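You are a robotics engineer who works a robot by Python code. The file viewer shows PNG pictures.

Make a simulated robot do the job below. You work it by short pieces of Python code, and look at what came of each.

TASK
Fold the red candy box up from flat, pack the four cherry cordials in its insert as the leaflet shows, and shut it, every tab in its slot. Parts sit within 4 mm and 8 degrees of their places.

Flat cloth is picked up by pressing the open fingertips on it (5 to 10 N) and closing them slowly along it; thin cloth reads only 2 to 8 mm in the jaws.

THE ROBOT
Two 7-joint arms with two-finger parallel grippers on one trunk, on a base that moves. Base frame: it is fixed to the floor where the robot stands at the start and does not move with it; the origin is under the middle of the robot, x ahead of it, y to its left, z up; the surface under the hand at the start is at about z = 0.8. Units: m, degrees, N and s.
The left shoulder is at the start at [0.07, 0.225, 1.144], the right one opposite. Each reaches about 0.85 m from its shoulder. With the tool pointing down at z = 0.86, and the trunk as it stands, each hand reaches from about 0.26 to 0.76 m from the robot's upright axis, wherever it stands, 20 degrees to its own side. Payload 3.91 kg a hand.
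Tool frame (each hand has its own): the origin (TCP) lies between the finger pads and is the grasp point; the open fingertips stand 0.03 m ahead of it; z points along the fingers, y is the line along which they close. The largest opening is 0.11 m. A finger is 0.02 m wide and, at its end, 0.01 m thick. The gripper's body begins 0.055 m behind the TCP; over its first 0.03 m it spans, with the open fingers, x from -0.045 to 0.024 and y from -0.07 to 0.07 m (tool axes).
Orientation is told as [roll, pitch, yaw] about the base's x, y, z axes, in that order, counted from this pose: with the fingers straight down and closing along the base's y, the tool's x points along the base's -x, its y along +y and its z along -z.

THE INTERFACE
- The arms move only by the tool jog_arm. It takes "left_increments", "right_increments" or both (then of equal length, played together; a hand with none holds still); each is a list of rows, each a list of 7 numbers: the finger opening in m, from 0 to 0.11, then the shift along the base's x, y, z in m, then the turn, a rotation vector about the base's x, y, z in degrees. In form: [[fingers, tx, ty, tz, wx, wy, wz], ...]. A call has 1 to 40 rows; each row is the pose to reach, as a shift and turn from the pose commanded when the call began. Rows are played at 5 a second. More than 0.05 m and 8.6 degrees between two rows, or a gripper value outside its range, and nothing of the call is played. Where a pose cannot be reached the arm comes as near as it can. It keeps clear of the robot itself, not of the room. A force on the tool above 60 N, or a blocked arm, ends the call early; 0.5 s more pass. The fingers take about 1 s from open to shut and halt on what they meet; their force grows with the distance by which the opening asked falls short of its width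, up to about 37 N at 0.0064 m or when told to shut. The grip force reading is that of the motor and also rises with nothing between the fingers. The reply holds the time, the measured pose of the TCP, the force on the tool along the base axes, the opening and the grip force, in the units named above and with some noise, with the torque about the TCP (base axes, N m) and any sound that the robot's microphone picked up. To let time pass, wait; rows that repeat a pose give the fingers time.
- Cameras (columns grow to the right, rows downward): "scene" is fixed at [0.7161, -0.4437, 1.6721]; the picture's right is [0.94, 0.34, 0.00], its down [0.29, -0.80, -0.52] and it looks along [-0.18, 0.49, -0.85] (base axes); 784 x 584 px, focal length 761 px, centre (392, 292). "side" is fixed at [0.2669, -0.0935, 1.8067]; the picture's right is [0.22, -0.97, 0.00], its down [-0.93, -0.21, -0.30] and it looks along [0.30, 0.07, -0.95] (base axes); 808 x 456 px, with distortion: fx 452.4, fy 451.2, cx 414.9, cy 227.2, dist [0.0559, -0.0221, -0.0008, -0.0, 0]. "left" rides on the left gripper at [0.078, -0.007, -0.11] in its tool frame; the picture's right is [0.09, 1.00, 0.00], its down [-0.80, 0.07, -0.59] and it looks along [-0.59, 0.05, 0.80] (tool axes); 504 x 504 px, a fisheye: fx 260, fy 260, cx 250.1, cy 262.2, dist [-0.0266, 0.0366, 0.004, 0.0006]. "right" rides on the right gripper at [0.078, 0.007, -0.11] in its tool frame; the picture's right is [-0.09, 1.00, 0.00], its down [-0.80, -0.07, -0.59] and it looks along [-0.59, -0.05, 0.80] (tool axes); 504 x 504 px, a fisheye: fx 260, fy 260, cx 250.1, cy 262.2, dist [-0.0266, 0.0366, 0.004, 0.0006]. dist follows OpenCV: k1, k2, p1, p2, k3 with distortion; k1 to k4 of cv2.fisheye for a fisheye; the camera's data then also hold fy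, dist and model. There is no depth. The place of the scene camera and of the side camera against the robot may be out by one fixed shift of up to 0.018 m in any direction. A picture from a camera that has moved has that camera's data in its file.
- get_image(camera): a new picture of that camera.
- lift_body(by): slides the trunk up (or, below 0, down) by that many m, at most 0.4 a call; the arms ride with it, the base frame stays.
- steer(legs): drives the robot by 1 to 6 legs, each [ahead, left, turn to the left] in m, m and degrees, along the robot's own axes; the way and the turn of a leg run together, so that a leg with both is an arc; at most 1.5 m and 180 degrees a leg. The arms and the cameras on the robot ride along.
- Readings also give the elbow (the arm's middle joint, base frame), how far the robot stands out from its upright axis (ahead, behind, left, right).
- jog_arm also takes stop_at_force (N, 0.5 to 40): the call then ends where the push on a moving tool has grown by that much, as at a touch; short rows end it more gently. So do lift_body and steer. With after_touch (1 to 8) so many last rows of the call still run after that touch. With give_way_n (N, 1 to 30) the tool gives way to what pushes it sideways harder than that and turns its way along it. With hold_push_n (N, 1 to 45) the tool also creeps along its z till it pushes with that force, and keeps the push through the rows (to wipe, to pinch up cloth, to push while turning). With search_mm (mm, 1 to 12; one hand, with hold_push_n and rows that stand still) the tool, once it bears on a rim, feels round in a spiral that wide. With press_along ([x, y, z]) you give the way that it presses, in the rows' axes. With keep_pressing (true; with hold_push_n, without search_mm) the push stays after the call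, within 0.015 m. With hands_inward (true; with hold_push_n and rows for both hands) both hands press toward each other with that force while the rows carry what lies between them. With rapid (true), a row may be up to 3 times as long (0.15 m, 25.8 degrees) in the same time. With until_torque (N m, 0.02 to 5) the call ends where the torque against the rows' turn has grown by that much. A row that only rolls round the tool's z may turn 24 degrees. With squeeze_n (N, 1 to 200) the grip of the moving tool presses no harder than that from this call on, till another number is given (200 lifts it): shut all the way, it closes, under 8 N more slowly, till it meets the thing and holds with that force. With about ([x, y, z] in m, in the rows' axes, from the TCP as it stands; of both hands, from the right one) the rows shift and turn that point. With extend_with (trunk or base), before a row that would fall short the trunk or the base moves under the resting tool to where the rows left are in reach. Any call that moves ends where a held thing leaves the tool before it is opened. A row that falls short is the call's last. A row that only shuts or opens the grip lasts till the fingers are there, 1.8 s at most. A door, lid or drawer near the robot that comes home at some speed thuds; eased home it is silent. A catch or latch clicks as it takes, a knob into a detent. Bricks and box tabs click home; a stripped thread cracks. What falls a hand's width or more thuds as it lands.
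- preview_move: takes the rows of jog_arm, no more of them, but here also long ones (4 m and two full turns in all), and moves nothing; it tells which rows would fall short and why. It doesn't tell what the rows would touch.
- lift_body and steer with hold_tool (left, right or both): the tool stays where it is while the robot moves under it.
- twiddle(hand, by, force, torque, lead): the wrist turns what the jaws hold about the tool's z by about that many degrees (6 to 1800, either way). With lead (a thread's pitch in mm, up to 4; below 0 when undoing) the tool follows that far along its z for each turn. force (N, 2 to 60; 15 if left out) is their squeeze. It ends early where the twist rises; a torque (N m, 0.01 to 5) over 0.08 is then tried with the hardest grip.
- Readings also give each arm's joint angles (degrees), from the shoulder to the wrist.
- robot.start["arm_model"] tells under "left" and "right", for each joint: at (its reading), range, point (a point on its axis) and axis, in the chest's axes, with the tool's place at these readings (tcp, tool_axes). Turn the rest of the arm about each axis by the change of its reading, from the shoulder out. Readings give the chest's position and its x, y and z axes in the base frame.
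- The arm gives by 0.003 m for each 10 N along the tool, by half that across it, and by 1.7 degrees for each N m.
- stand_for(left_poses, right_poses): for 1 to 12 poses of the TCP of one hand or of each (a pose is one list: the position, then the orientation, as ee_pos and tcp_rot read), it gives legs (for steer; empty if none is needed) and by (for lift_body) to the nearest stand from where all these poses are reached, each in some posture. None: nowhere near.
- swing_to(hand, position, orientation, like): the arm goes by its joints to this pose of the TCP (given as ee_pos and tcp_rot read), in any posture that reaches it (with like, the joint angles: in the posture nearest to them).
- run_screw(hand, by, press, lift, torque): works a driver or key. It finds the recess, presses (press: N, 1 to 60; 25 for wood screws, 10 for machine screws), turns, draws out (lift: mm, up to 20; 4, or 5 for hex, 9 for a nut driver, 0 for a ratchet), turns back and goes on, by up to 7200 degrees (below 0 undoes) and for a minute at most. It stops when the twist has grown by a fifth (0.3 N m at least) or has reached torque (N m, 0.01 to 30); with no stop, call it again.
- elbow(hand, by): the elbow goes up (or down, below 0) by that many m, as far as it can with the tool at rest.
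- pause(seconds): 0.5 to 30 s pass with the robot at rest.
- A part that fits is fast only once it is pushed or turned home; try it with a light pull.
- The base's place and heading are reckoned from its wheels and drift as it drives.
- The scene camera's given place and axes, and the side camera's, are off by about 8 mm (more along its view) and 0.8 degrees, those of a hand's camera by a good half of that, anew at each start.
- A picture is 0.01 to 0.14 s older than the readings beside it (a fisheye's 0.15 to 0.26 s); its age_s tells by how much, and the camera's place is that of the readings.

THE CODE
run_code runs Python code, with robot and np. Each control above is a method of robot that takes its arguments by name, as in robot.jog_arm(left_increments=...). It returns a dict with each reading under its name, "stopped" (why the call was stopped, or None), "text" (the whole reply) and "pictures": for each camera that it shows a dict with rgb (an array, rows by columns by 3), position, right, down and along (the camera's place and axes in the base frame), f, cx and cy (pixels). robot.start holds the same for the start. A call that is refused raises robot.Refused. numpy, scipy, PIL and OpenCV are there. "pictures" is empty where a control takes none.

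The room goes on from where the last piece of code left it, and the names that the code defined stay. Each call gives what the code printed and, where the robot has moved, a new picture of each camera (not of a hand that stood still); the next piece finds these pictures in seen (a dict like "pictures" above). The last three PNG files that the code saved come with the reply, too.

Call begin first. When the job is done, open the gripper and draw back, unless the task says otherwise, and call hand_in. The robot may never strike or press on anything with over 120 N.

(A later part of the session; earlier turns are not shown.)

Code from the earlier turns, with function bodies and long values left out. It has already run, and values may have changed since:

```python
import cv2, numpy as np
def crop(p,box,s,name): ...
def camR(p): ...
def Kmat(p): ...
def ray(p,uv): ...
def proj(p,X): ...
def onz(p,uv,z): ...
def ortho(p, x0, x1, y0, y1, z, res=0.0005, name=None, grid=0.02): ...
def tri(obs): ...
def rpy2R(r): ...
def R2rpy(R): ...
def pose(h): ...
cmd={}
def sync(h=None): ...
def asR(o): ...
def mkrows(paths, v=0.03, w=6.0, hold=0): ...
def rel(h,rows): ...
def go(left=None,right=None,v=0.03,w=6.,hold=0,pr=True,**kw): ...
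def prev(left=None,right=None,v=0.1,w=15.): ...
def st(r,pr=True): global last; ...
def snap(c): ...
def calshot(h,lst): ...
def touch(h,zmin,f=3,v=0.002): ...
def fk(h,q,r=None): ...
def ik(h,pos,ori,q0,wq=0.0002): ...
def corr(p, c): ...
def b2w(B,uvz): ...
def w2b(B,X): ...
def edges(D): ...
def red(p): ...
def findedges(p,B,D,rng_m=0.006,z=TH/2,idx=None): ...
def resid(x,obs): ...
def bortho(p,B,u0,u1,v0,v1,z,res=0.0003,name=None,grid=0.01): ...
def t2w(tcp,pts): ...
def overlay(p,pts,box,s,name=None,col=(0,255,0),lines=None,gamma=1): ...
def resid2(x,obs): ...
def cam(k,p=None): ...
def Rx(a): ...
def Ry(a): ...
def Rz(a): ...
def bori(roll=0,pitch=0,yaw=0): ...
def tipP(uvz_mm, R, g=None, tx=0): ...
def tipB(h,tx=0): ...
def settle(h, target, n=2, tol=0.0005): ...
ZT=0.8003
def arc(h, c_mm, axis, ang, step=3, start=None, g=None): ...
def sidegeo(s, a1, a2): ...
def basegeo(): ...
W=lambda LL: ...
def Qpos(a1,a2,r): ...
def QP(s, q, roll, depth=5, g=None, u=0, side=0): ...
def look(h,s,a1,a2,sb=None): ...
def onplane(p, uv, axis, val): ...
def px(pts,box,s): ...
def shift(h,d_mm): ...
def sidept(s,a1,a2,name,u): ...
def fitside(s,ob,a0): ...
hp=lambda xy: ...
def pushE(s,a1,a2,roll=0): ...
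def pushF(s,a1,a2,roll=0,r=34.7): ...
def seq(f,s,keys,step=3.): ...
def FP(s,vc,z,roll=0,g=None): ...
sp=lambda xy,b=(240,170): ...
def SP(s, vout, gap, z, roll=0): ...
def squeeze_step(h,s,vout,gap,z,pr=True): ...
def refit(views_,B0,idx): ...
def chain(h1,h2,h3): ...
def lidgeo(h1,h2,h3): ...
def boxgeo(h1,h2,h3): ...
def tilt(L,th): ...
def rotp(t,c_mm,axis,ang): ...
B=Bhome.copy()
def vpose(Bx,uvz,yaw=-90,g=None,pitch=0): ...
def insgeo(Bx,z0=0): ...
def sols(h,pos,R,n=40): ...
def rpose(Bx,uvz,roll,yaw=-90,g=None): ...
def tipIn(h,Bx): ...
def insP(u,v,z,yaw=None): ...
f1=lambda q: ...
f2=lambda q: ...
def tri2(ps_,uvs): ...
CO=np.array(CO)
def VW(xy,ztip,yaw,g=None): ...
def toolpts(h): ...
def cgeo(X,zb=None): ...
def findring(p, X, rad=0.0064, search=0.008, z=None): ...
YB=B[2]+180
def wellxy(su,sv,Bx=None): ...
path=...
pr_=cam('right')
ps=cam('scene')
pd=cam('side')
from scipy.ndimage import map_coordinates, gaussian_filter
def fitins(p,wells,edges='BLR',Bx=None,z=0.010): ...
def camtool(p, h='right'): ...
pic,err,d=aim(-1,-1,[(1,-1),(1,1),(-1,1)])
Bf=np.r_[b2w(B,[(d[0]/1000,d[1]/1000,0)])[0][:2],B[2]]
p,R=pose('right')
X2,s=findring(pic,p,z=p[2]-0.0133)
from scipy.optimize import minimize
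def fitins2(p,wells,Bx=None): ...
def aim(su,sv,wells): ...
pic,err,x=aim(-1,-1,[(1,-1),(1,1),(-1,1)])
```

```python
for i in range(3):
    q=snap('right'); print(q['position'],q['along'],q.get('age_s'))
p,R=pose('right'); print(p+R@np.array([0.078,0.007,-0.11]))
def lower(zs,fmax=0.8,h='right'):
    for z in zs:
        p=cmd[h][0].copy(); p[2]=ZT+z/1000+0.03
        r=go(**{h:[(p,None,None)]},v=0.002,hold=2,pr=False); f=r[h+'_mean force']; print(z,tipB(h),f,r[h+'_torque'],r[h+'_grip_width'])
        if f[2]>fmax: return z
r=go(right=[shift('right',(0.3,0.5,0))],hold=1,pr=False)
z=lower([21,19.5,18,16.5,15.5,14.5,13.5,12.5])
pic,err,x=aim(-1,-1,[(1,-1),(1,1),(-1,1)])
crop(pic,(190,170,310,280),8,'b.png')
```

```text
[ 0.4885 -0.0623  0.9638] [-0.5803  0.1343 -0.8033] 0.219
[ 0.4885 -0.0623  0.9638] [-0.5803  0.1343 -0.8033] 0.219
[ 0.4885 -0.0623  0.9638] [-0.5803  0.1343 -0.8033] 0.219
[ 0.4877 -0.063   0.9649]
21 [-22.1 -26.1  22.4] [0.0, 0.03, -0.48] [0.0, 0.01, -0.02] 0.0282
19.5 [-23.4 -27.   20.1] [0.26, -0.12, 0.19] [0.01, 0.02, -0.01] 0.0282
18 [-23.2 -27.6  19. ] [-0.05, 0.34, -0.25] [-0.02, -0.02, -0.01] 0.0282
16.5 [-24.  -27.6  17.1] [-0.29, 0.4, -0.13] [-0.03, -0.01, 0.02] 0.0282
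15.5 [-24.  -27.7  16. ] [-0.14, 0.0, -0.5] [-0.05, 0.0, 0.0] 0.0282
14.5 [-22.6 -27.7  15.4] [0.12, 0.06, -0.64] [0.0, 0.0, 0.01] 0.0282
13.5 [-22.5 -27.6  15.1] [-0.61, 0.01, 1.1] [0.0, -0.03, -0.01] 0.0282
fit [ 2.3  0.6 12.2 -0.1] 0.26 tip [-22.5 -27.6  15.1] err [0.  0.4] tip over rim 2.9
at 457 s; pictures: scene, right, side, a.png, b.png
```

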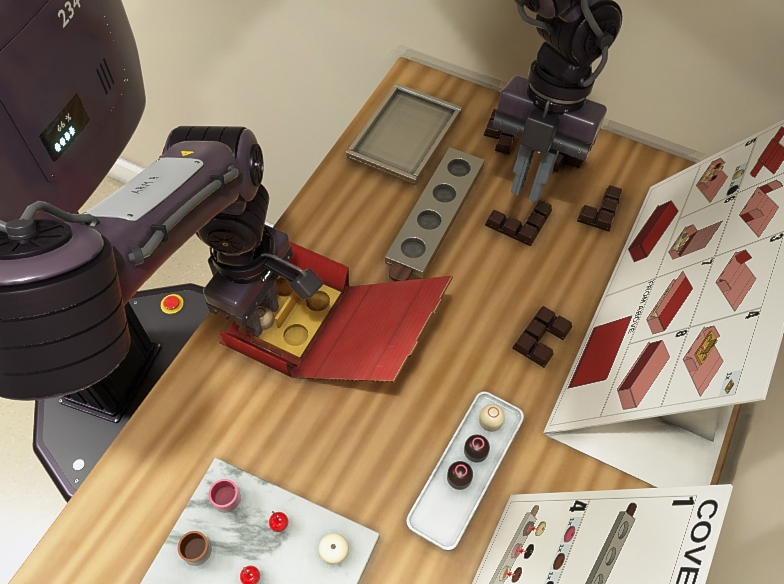

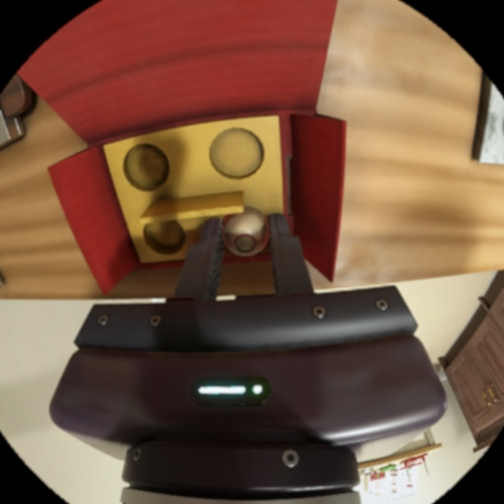

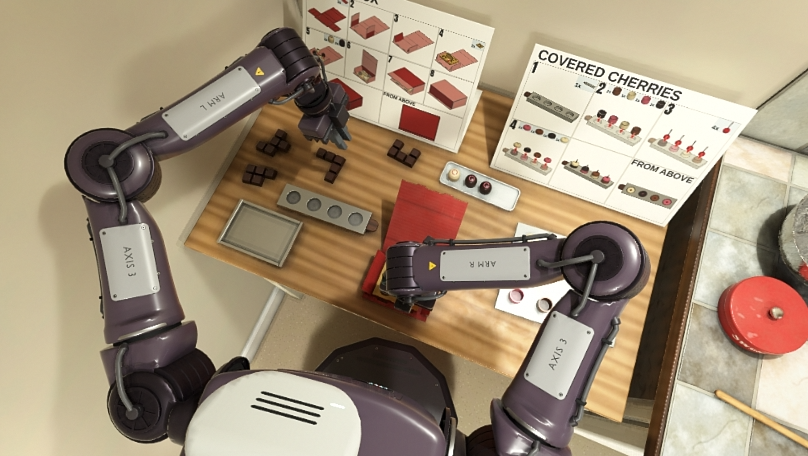

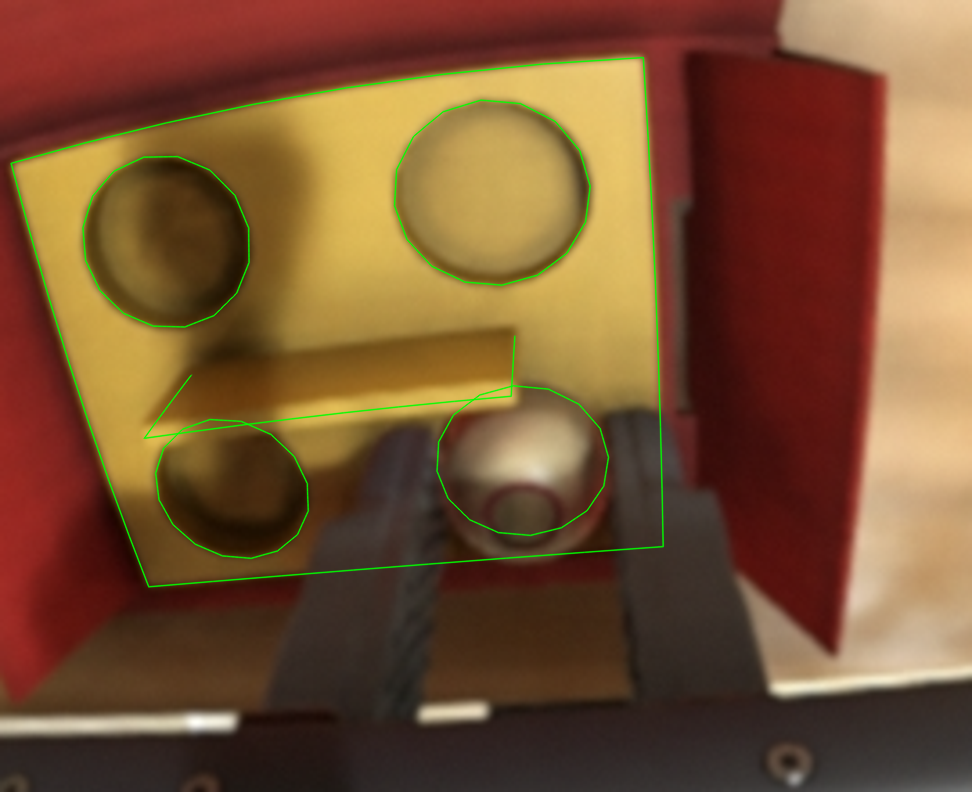

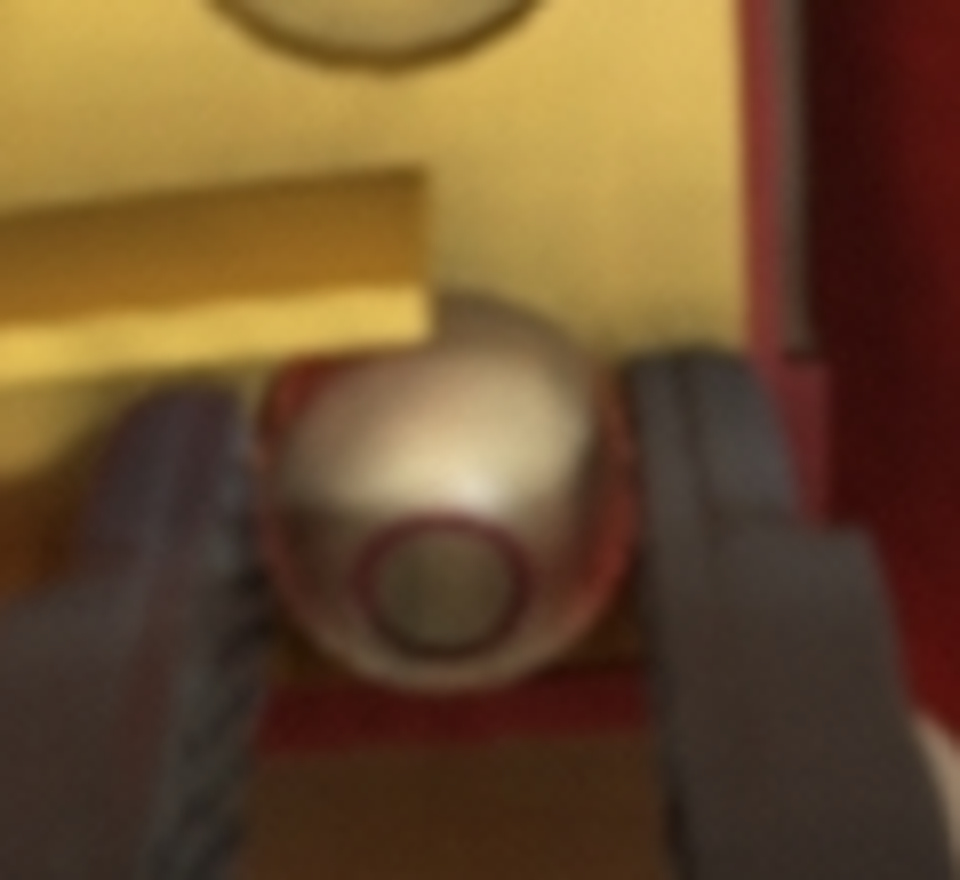

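```python
def release():
    r=go(right=[(None,None,0.036)],hold=3,pr=False); print('w',r['right_grip_width'],r['right_mean force'])
    r=go(right=[shift('right',(0,0,25))],v=0.005,pr=False)
    r=go(right=[shift('right',(0,0,35))],v=0.015,hold=2)
print('placed at cmd',w2b(B,cmd['right'][0])*1000)
release()
pic=cam('right'); crop(pic,(130,100,370,320),4,'a.png')
X,s=findring(pic,wellxy(-1,-1),z=ZT+0.031); print(w2b(B,X)*1000,s)
ps=cam('scene'); overlay(ps,None,(200,220,380,400),5,'b.png',lines=insgeo(B,0.002))
```

```text
placed at cmd [[-22.1248 -26.1725  43.5   ]]
w 0.0355 [0.0, -0.3, 0.8]
L [0.6863 0.17   0.9642] [  0.1 -15.  -97.7] F [-0.2  0.  -0.2] T [ 0.01 -0.02 -0.01] w 0.0119 g 0.2 q [ 112   28 -118   70  -71   36   36] el [0.42 0.35 1.25]
R [ 0.4124 -0.0439  0.9052] [ -0.1  -0.1 172.2] F [0.2 0.3 0. ] T [0.03 0.   0.01] w 0.0355 g 0.1 q [ 119   19 -114  128  -63   13   25] el [ 0.42 -0.31  1.29]
t 460.5 stopped None ["right joints allow a turn about the tool's z of: [150.0, -210.0]"]
[[-23.5648 -27.242   31.    ]] 0.7359323501586914
at 461 s; pictures: scene, right, side, a.png, b.png
```

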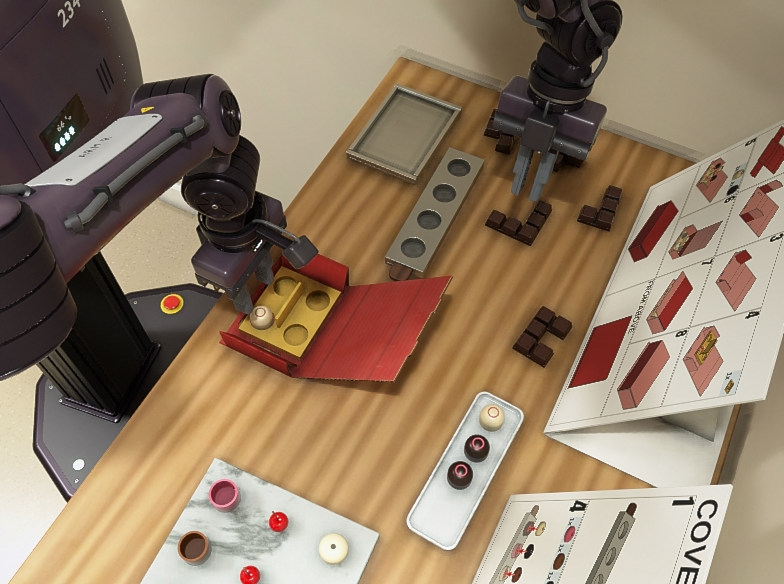

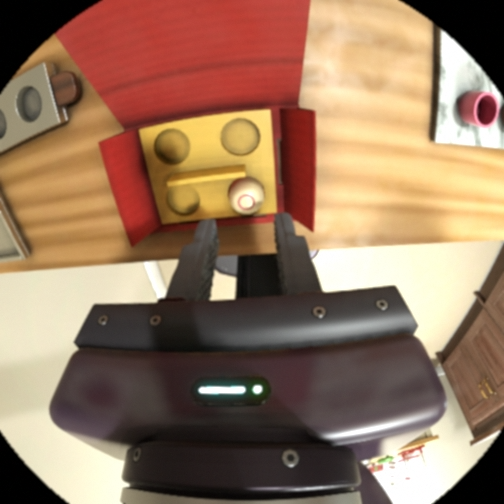

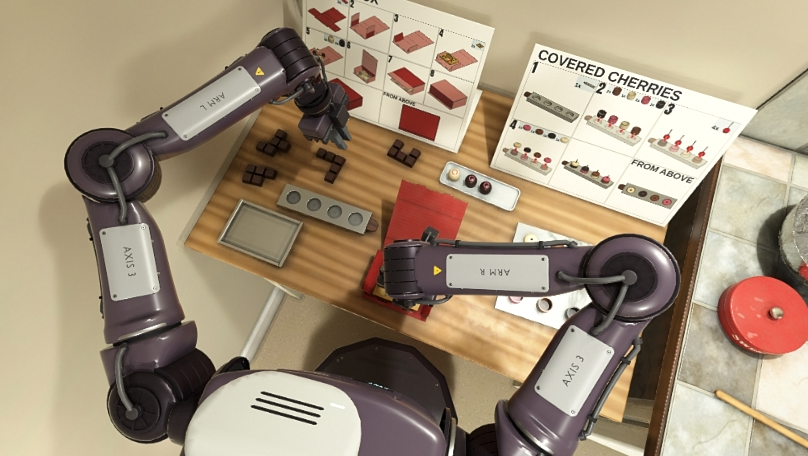

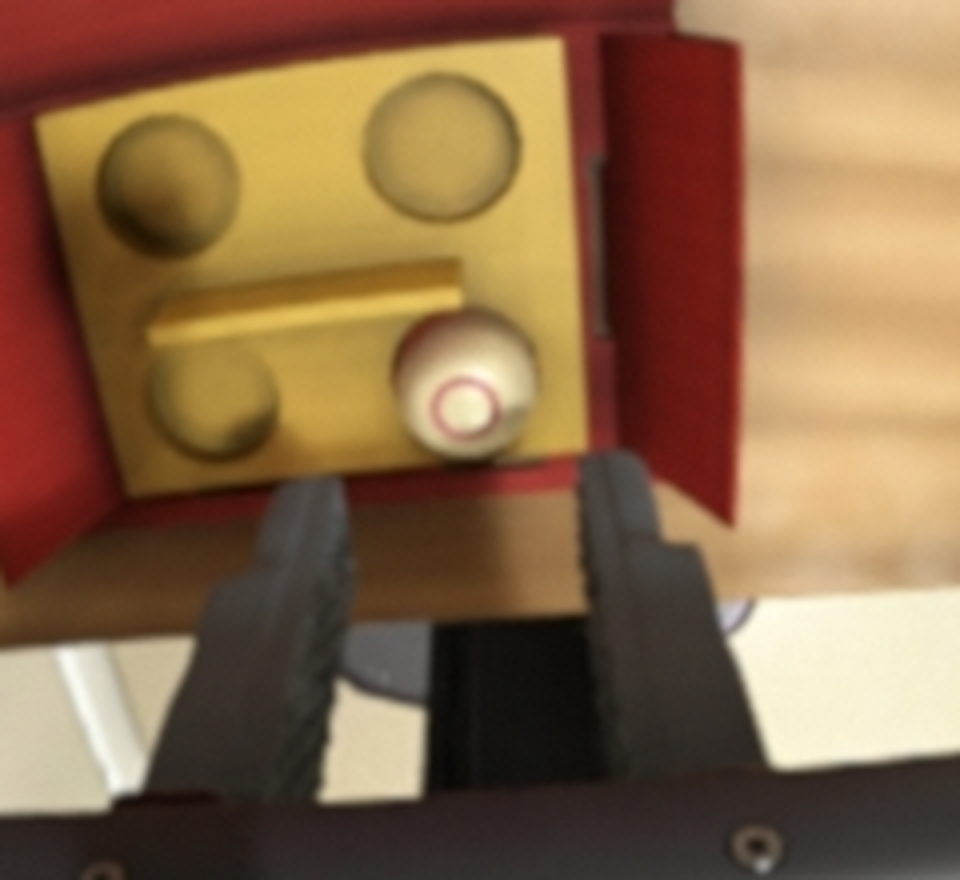

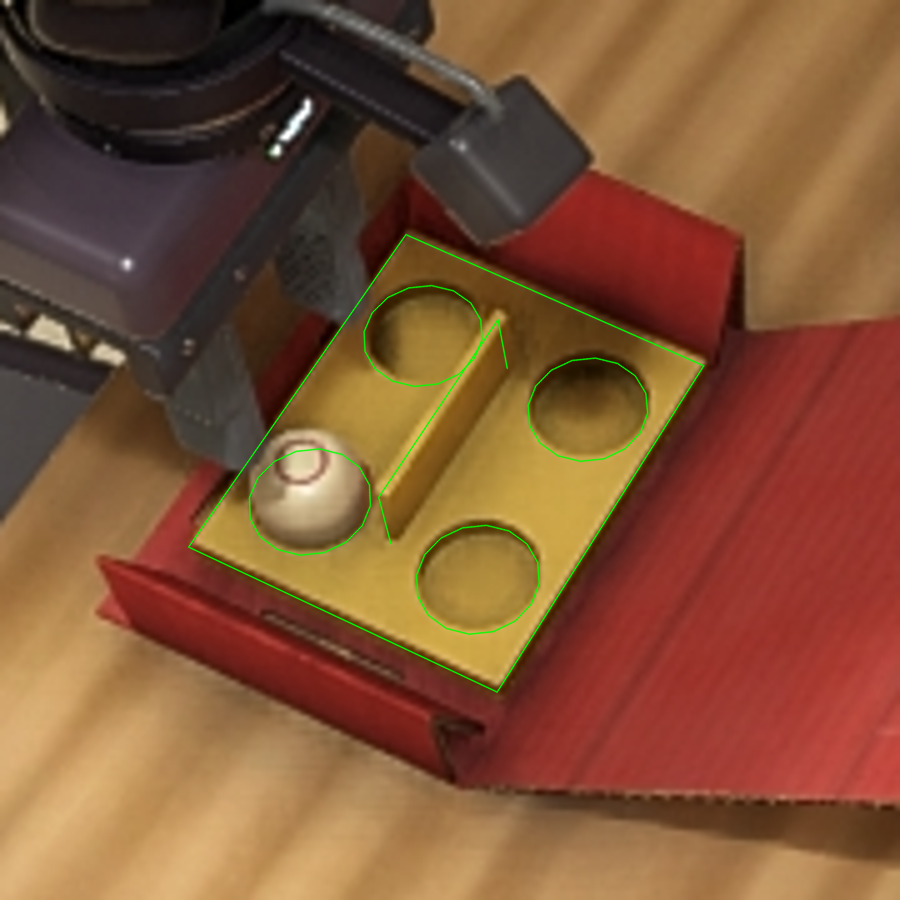

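```python
def toplate(i):
    path=[VW((0.43,-0.13),85,YB,0.04),VW((0.50,-0.19),85,140),VW((0.62,-0.215),85,95),VW((0.69,-0.2),75,80)]
    T=CO[i]+np.array([0.0022,-0.0002,0])
    path+=[VW(T,70,80),VW(T,42,80)]
    r=go(right=path,v=0.022,w=7,hold=2,pr=False); print('q',r['right_joint angles'],[l for l in r['text'].split('\n') if 'short' in l])
    pic=cam('right'); X,s=findring(pic,T); p,R=pose('right'); d=X-p; d[2]=0
    print('ring off',np.round(d*1000,1),s,'vs fixed cams',np.round((X-CO[i])*1000,1))
    if s<0.45 or np.linalg.norm(d)>0.005: crop(pic,(130,120,370,320),4,'a.png'); return False
    T=cmd['right'][0]+d*0.8
    r=go(right=[VW(T,13.5,80)],v=0.005,hold=2,stop_at_force=2.5,pr=False)
    pic=cam('right'); X,s=findring(pic,X); p,R=pose('right'); e=R.T@(X-p)*1000; print('ring in tool',np.round(e,1),s,r['right_mean force'],r['stopped'])
    crop(pic,(130,120,370,320),4,'a.png')
    return s>0.45 and np.abs(e[:2]).max()<2.5 and not r['stopped']
def grab():
    r=go(right=[(None,None,0.0)],hold=4,squeeze_n=5,pr=False); print('w',r['right_grip_width'],r['right_grasp_force'])
    if not 0.026<r['right_grip_width']<0.032: return False
    T=cmd['right'][0].copy()
    r=go(right=[VW(T,25,80)],v=0.004,pr=False)
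    r=go(right=[VW(T,70,80)],v=0.012,hold=2)
    pic=cam('right'); p,R=pose('right'); X2,s=findring(pic,p,z=p[2]-0.0133); print('ring in tool',np.round(R.T@(X2-p)*1000,1),s)
    crop(pic,(130,120,370,320),4,'b.png'); return True
ok=toplate(2)
if ok: ok=grab()
print(ok)
```

```text
q [102.9, 14.8, -123.4, 60.0, -69.3, 25.5, 56.0] []
ring off [ 1.2 -0.6  0. ] 0.7273260951042175 vs fixed cams [ 2.  -1.  -0.4]
ring in tool [-1.3  0.8 12.7] 0.6950644254684448 [-0.55, -0.34, 0.05] None
STOP stopped in row 3 (right hand): the held thing left the tool; the commanded pose is now the measured one
w 0.0281 14.9
L [0.6864 0.1698 0.9643] [  0.1 -15.  -97.7] F [-0.1  0.3 -0.2] T [ 0.01 -0.02 -0.01] w 0.0119 g 0.2 q [ 112   28 -118   70  -71   36   36] el [0.42 0.35 1.25]
R [ 0.7078 -0.1585  0.8996] [ 0.2 -0.1 79.9] F [-0.3 -0.1 -0.1] T [ 0.02 -0.03  0.01] w 0.0282 g 4.8 q [ 105   15 -122   60  -73   26   55] el [ 0.45 -0.29  1.23]
t 473.1 stopped None ["right joints allow a turn about the tool's z of: [120.0, -240.0]"]
ring in tool [-0.7  1.5 13.3] 0.6458090543746948
True
at 473 s; pictures: scene, right, side, a.png, b.png
```

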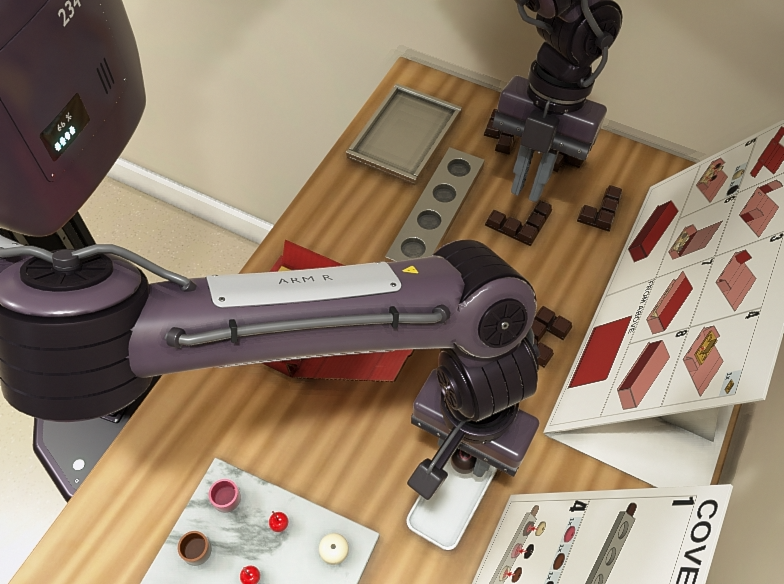

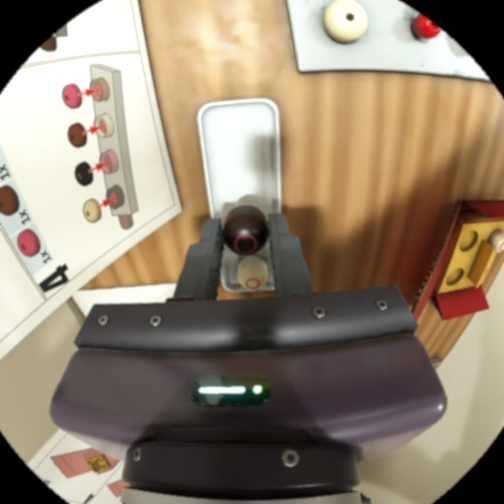

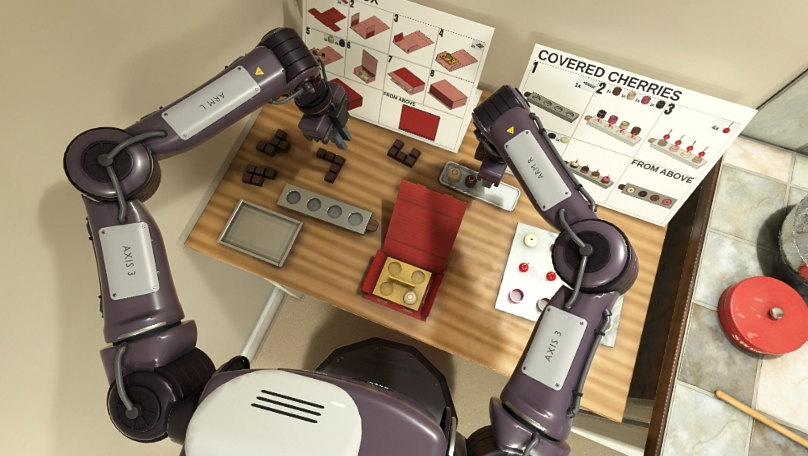

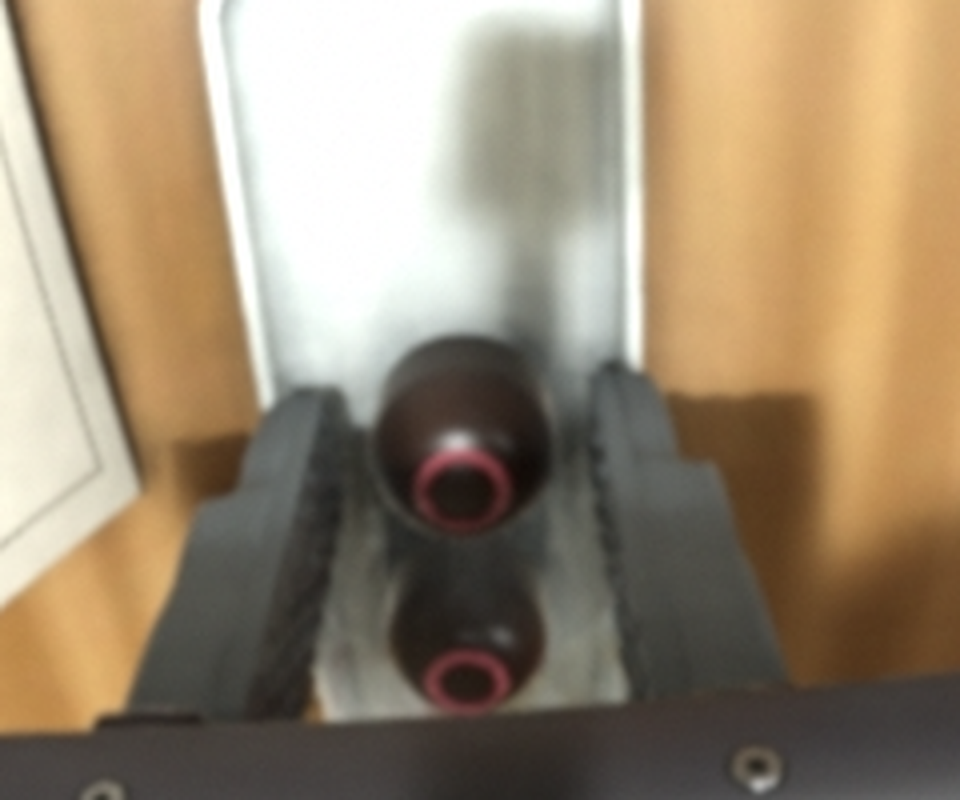

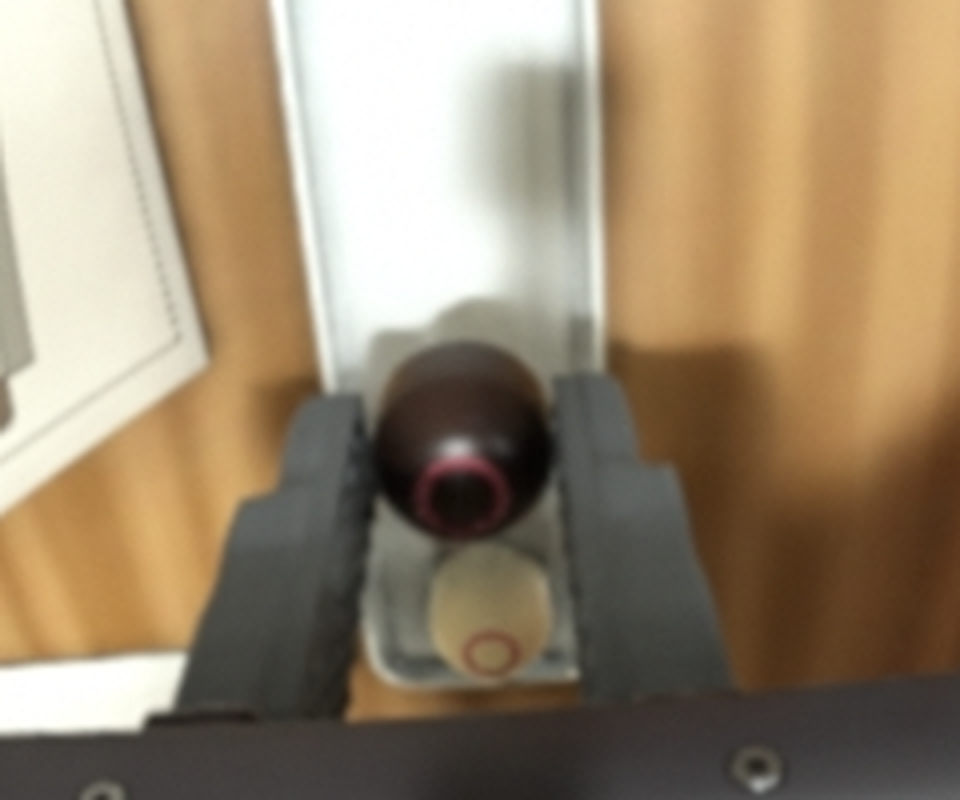

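```python
def towell(su,sv,wells):
    T=b2w(B,[(su*0.0247+0.002,sv*0.0278+0.001,0)])[0]
    path=[VW((0.69,-0.2),80,80),VW((0.62,-0.215),85,95),VW((0.50,-0.19),85,140),VW((0.43,-0.13),85,YB),VW(T,75,YB),VW(T,45,YB)]
    r=go(right=path,v=0.018,w=6,hold=0,pr=False); print('q',r['right_joint angles'],r['right_grip_width'],[l for l in r['text'].split('\n') if 'short' in l])
    if r['stopped']: return
    r=go(right=[VW(T,25,YB)],v=0.005,hold=3,stop_at_force=2,pr=False)
    pic,err,x=aim(su,sv,wells)
    crop(pic,(190,170,310,280),8,'b.png'); return pic,err,x
pic,err,x=towell(-1,1,[(1,1),(1,-1)])
```

```text
q [112.4, 7.7, -113.0, 118.0, -62.4, 10.6, 26.0] 0.0282 []
fit [ 0.2  1.3 13.5  0. ] 0.267 tip [-22.8  29.7  25.6] err [-1.7 -0.6] tip over rim 12.1
at 482 s; pictures: scene, right, side, a.png, b.png
```

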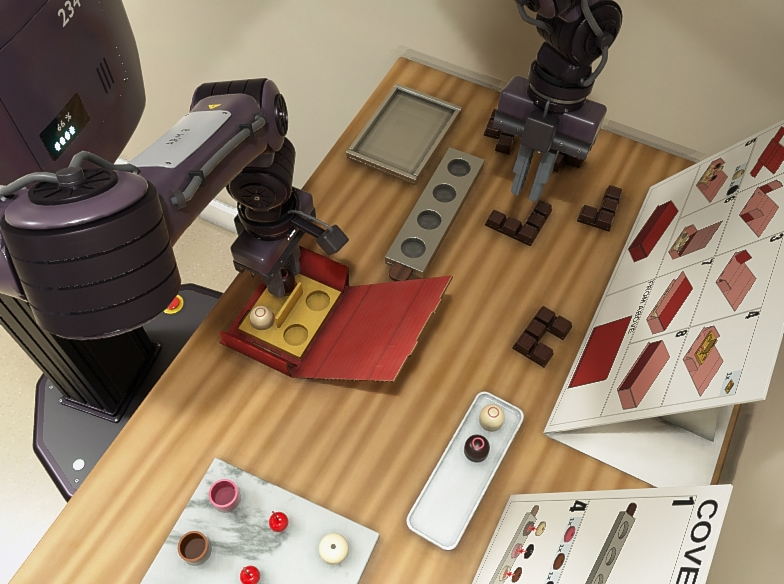

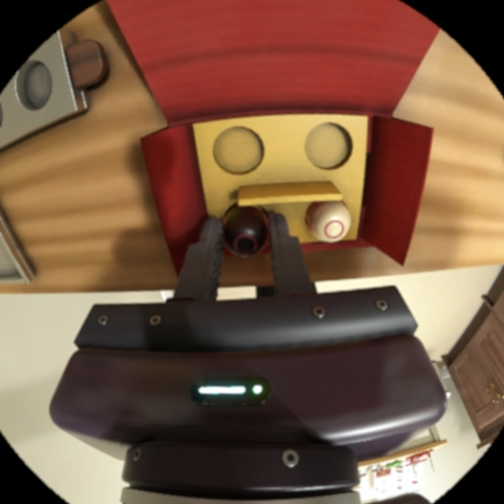

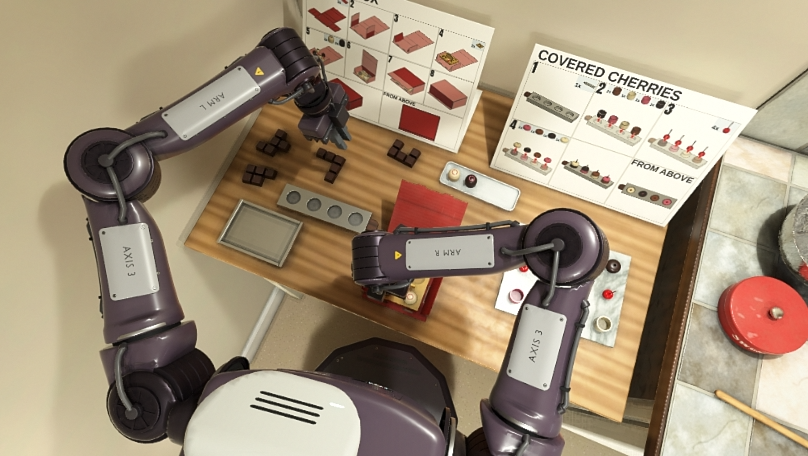

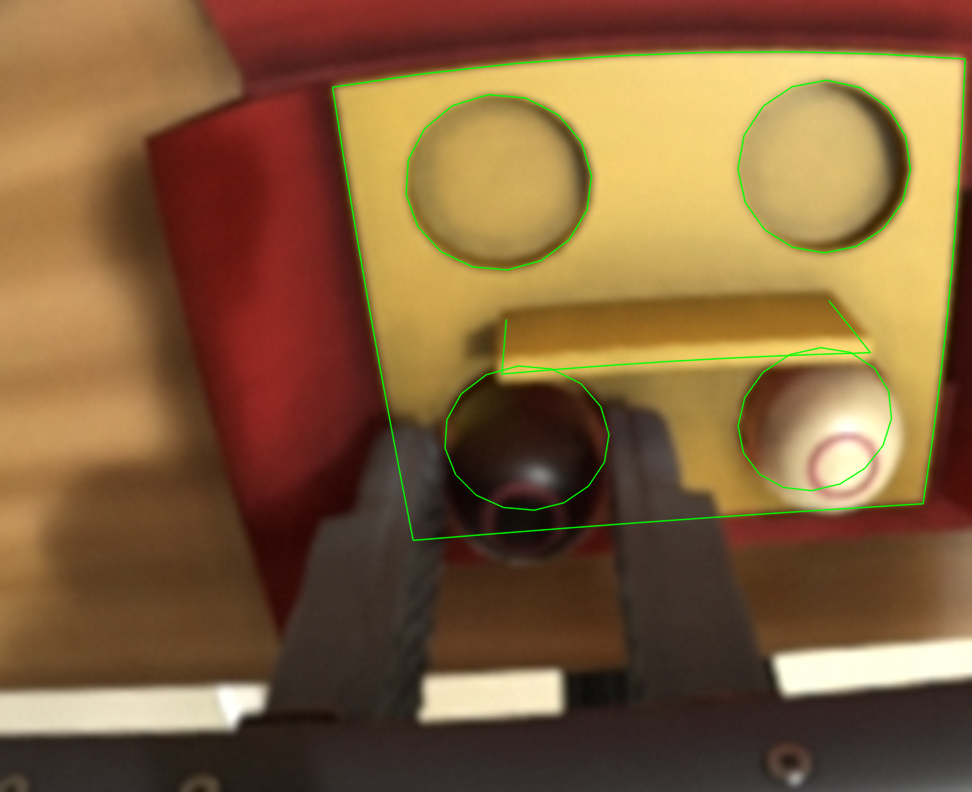

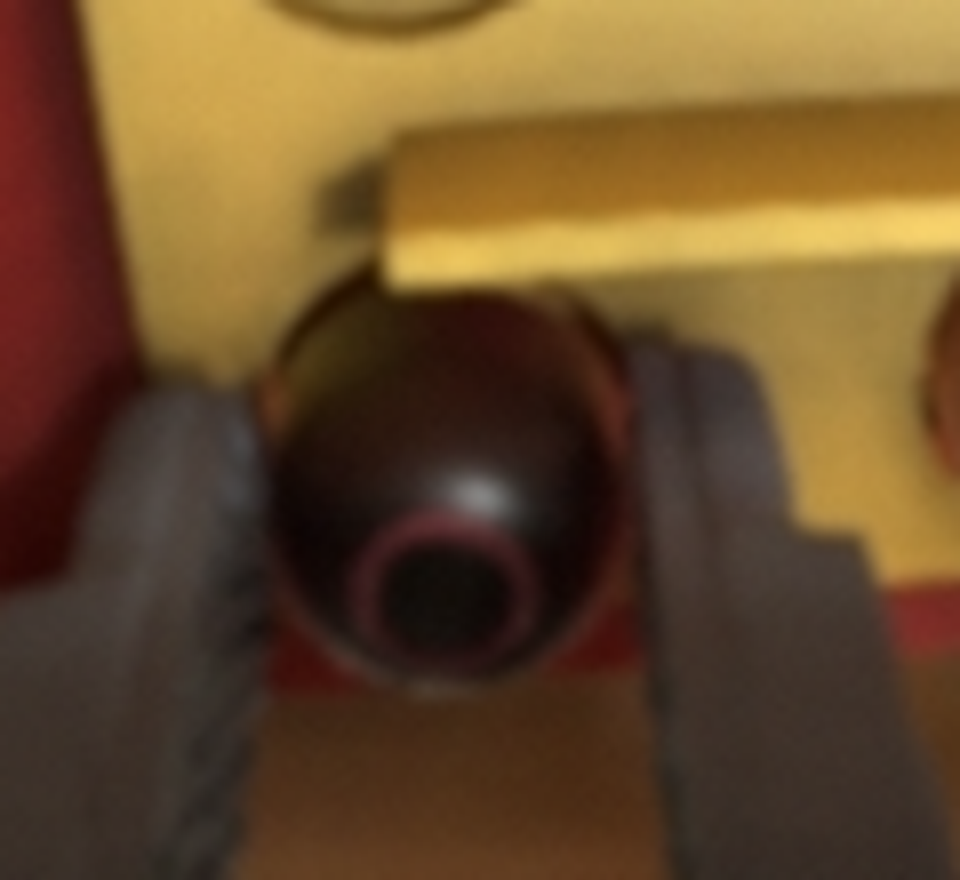

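```python
r=go(right=[shift('right',(-0.5,-0.5,0))],hold=1,pr=False)
z=lower([22,20.5,19,17.5,16,15,14,13,12])
pic,err,x=aim(-1,1,[(1,-1),(1,1)])
crop(pic,(190,170,310,280),8,'b.png')
```

```text
22 [-23.5  28.4  21.5] [0.6, 0.1, 0.36] [-0.01, 0.01, 0.0] 0.0282
20.5 [-22.9  29.1  20.1] [-0.16, 0.04, 0.38] [0.01, 0.03, 0.02] 0.0282
19 [-22.8  29.   20.2] [-0.17, -0.07, -0.1] [-0.03, 0.0, -0.04] 0.0282
17.5 [-24.   29.9  17.8] [0.16, -0.15, -0.18] [0.0, 0.0, 0.0] 0.0282
16 [-24.2  28.7  15.5] [0.31, -0.27, -0.28] [0.03, -0.03, 0.01] 0.0282
15 [-23.2  28.7  15.6] [-0.11, 0.23, -0.52] [0.0, 0.01, -0.02] 0.0282
14 [-23.4  29.4  15. ] [-0.54, -0.44, 0.56] [-0.02, -0.03, -0.01] 0.0282
13 [-23.4  29.4  14.9] [-0.84, 0.05, 4.36] [-0.03, 0.03, -0.01] 0.0282
fit [ 0.6  1.3 11.5  0. ] 0.272 tip [-23.4  29.4  14.9] err [-0.8 -0.3] tip over rim 3.4
at 488 s; pictures: scene, right, side, a.png, b.png
```

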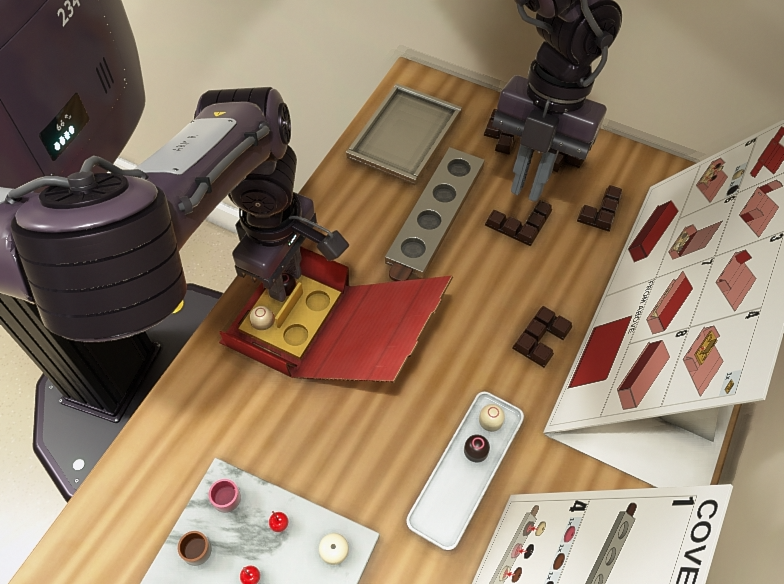

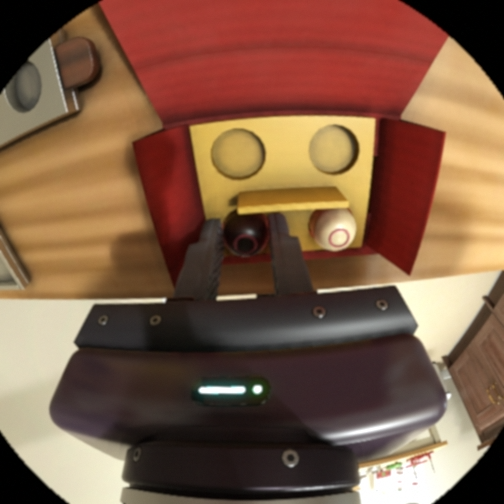

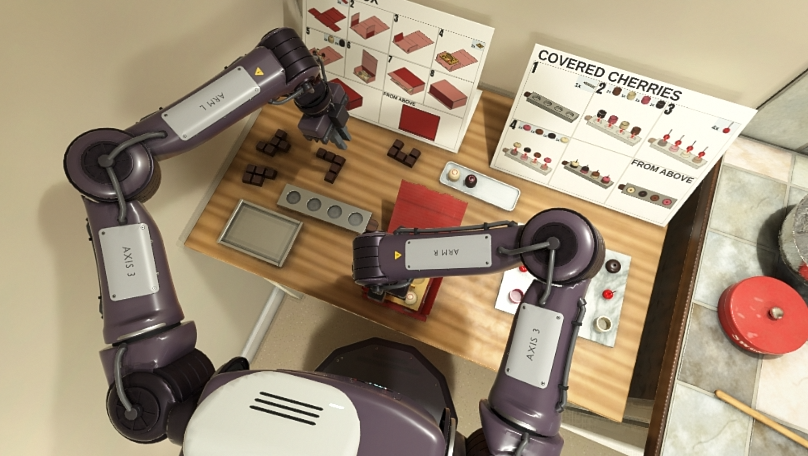

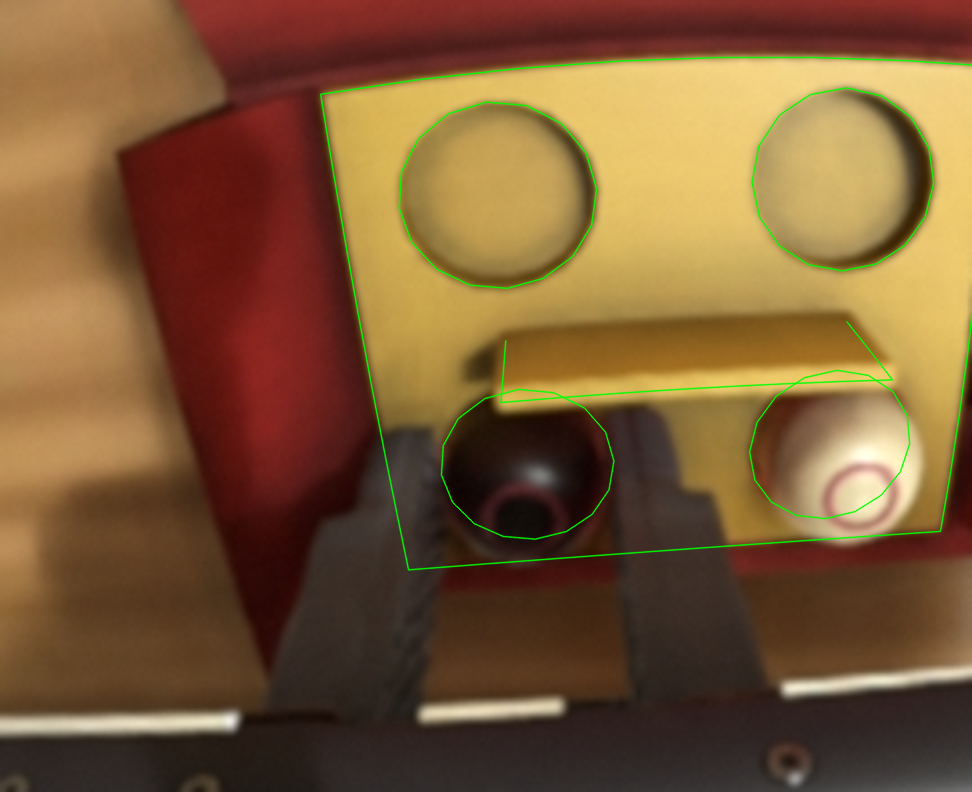

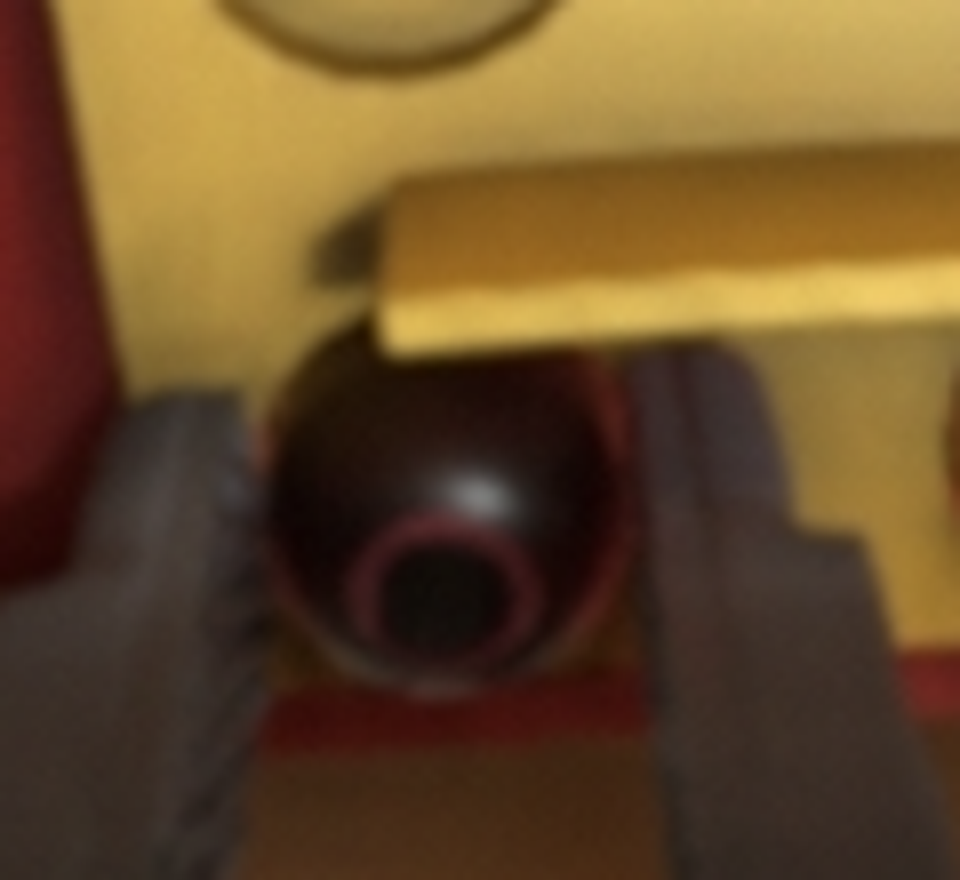

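```python
print('placed at cmd',w2b(B,cmd['right'][0])*1000)
r=go(right=[shift('right',(0,0,1.0))],hold=1,pr=False)
release()
pic=cam('right'); crop(pic,(130,100,370,320),4,'c.png')
def grab():
    r=go(right=[(None,None,0.032)],hold=3,squeeze_n=5,pr=False); print('w',r['right_grip_width'],r['right_grasp_force'])
    r=go(right=[(None,None,0.02)],hold=5,squeeze_n=5,pr=False); print('w',r['right_grip_width'],r['right_grasp_force'])
    if not 0.026<r['right_grip_width']<0.030 or r['right_grasp_force']<3: return False
    T=cmd['right'][0].copy()
    r=go(right=[VW(T,25,80)],v=0.004,pr=False)
    r=go(right=[VW(T,70,80)],v=0.012,hold=2)
    pic=cam('right'); p,R=pose('right'); X2,s=findring(pic,p,z=p[2]-0.0133); print('ring in tool',np.round(R.T@(X2-p)*1000,1),s)
    crop(pic,(130,120,370,320),4,'b.png'); return True
ok=toplate(1)
if ok: ok=grab()
print(ok)
```

```text
placed at cmd [[-23.2  28.3  43. ]]
w 0.0349 [0.08, -0.23, 0.41]
L [0.6871 0.1719 0.9646] [  0.1 -15.  -97.7] F [ 0.2 -0.  -0.3] T [-0.01 -0.01  0.01] w 0.0119 g 0.1 q [ 112   28 -118   70  -71   36   36] el [0.41 0.35 1.25]
R [0.4194 0.01   0.9053] [ -0.2   0.  172.2] F [-0.4  0.   0.3] T [-0.02  0.01 -0.01] w 0.0349 g 0.1 q [ 115   10 -110  120  -64   14   26] el [ 0.43 -0.26  1.28]
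t 494.4 stopped None ["right joints allow a turn about the tool's z of: [150.0, -210.0]"]
q [101.7, 7.9, -123.4, 53.4, -70.2, 27.6, 56.8] []
ring off [-0.5 -0.9  0. ] 0.7384165525436401 vs fixed cams [ 0.6 -0.6  0.7]
ring in tool [ 0.7 -0.4 12.3] 0.6667810082435608 [0.2, 0.06, 0.18] None
w 0.033 0.2
w 0.0286 4.2
L [0.6872 0.1716 0.9648] [  0.1 -15.  -97.7] F [ 0.5 -0.   0.2] T [-0.01 -0.02  0.01] w 0.0119 g 0.0 q [ 112   28 -118   70  -71   36   36] el [0.42 0.35 1.25]
R [ 0.7172 -0.1204  0.9003] [-0.3  0.  79.8] F [-0.6 -0.2 -0.2] T [0.03 0.01 0.01] w 0.0286 g 4.4 q [ 104    8 -122   54  -73   28   56] el [ 0.45 -0.25  1.22]
t 509.6 stopped None ["right joints allow a turn about the tool's z of: [120.0, -240.0]"]
ring in tool [ 1.5  1.6 13.3] 0.5848366618156433
True
at 510 s; pictures: scene, right, side, c.png, a.png, b.png
```

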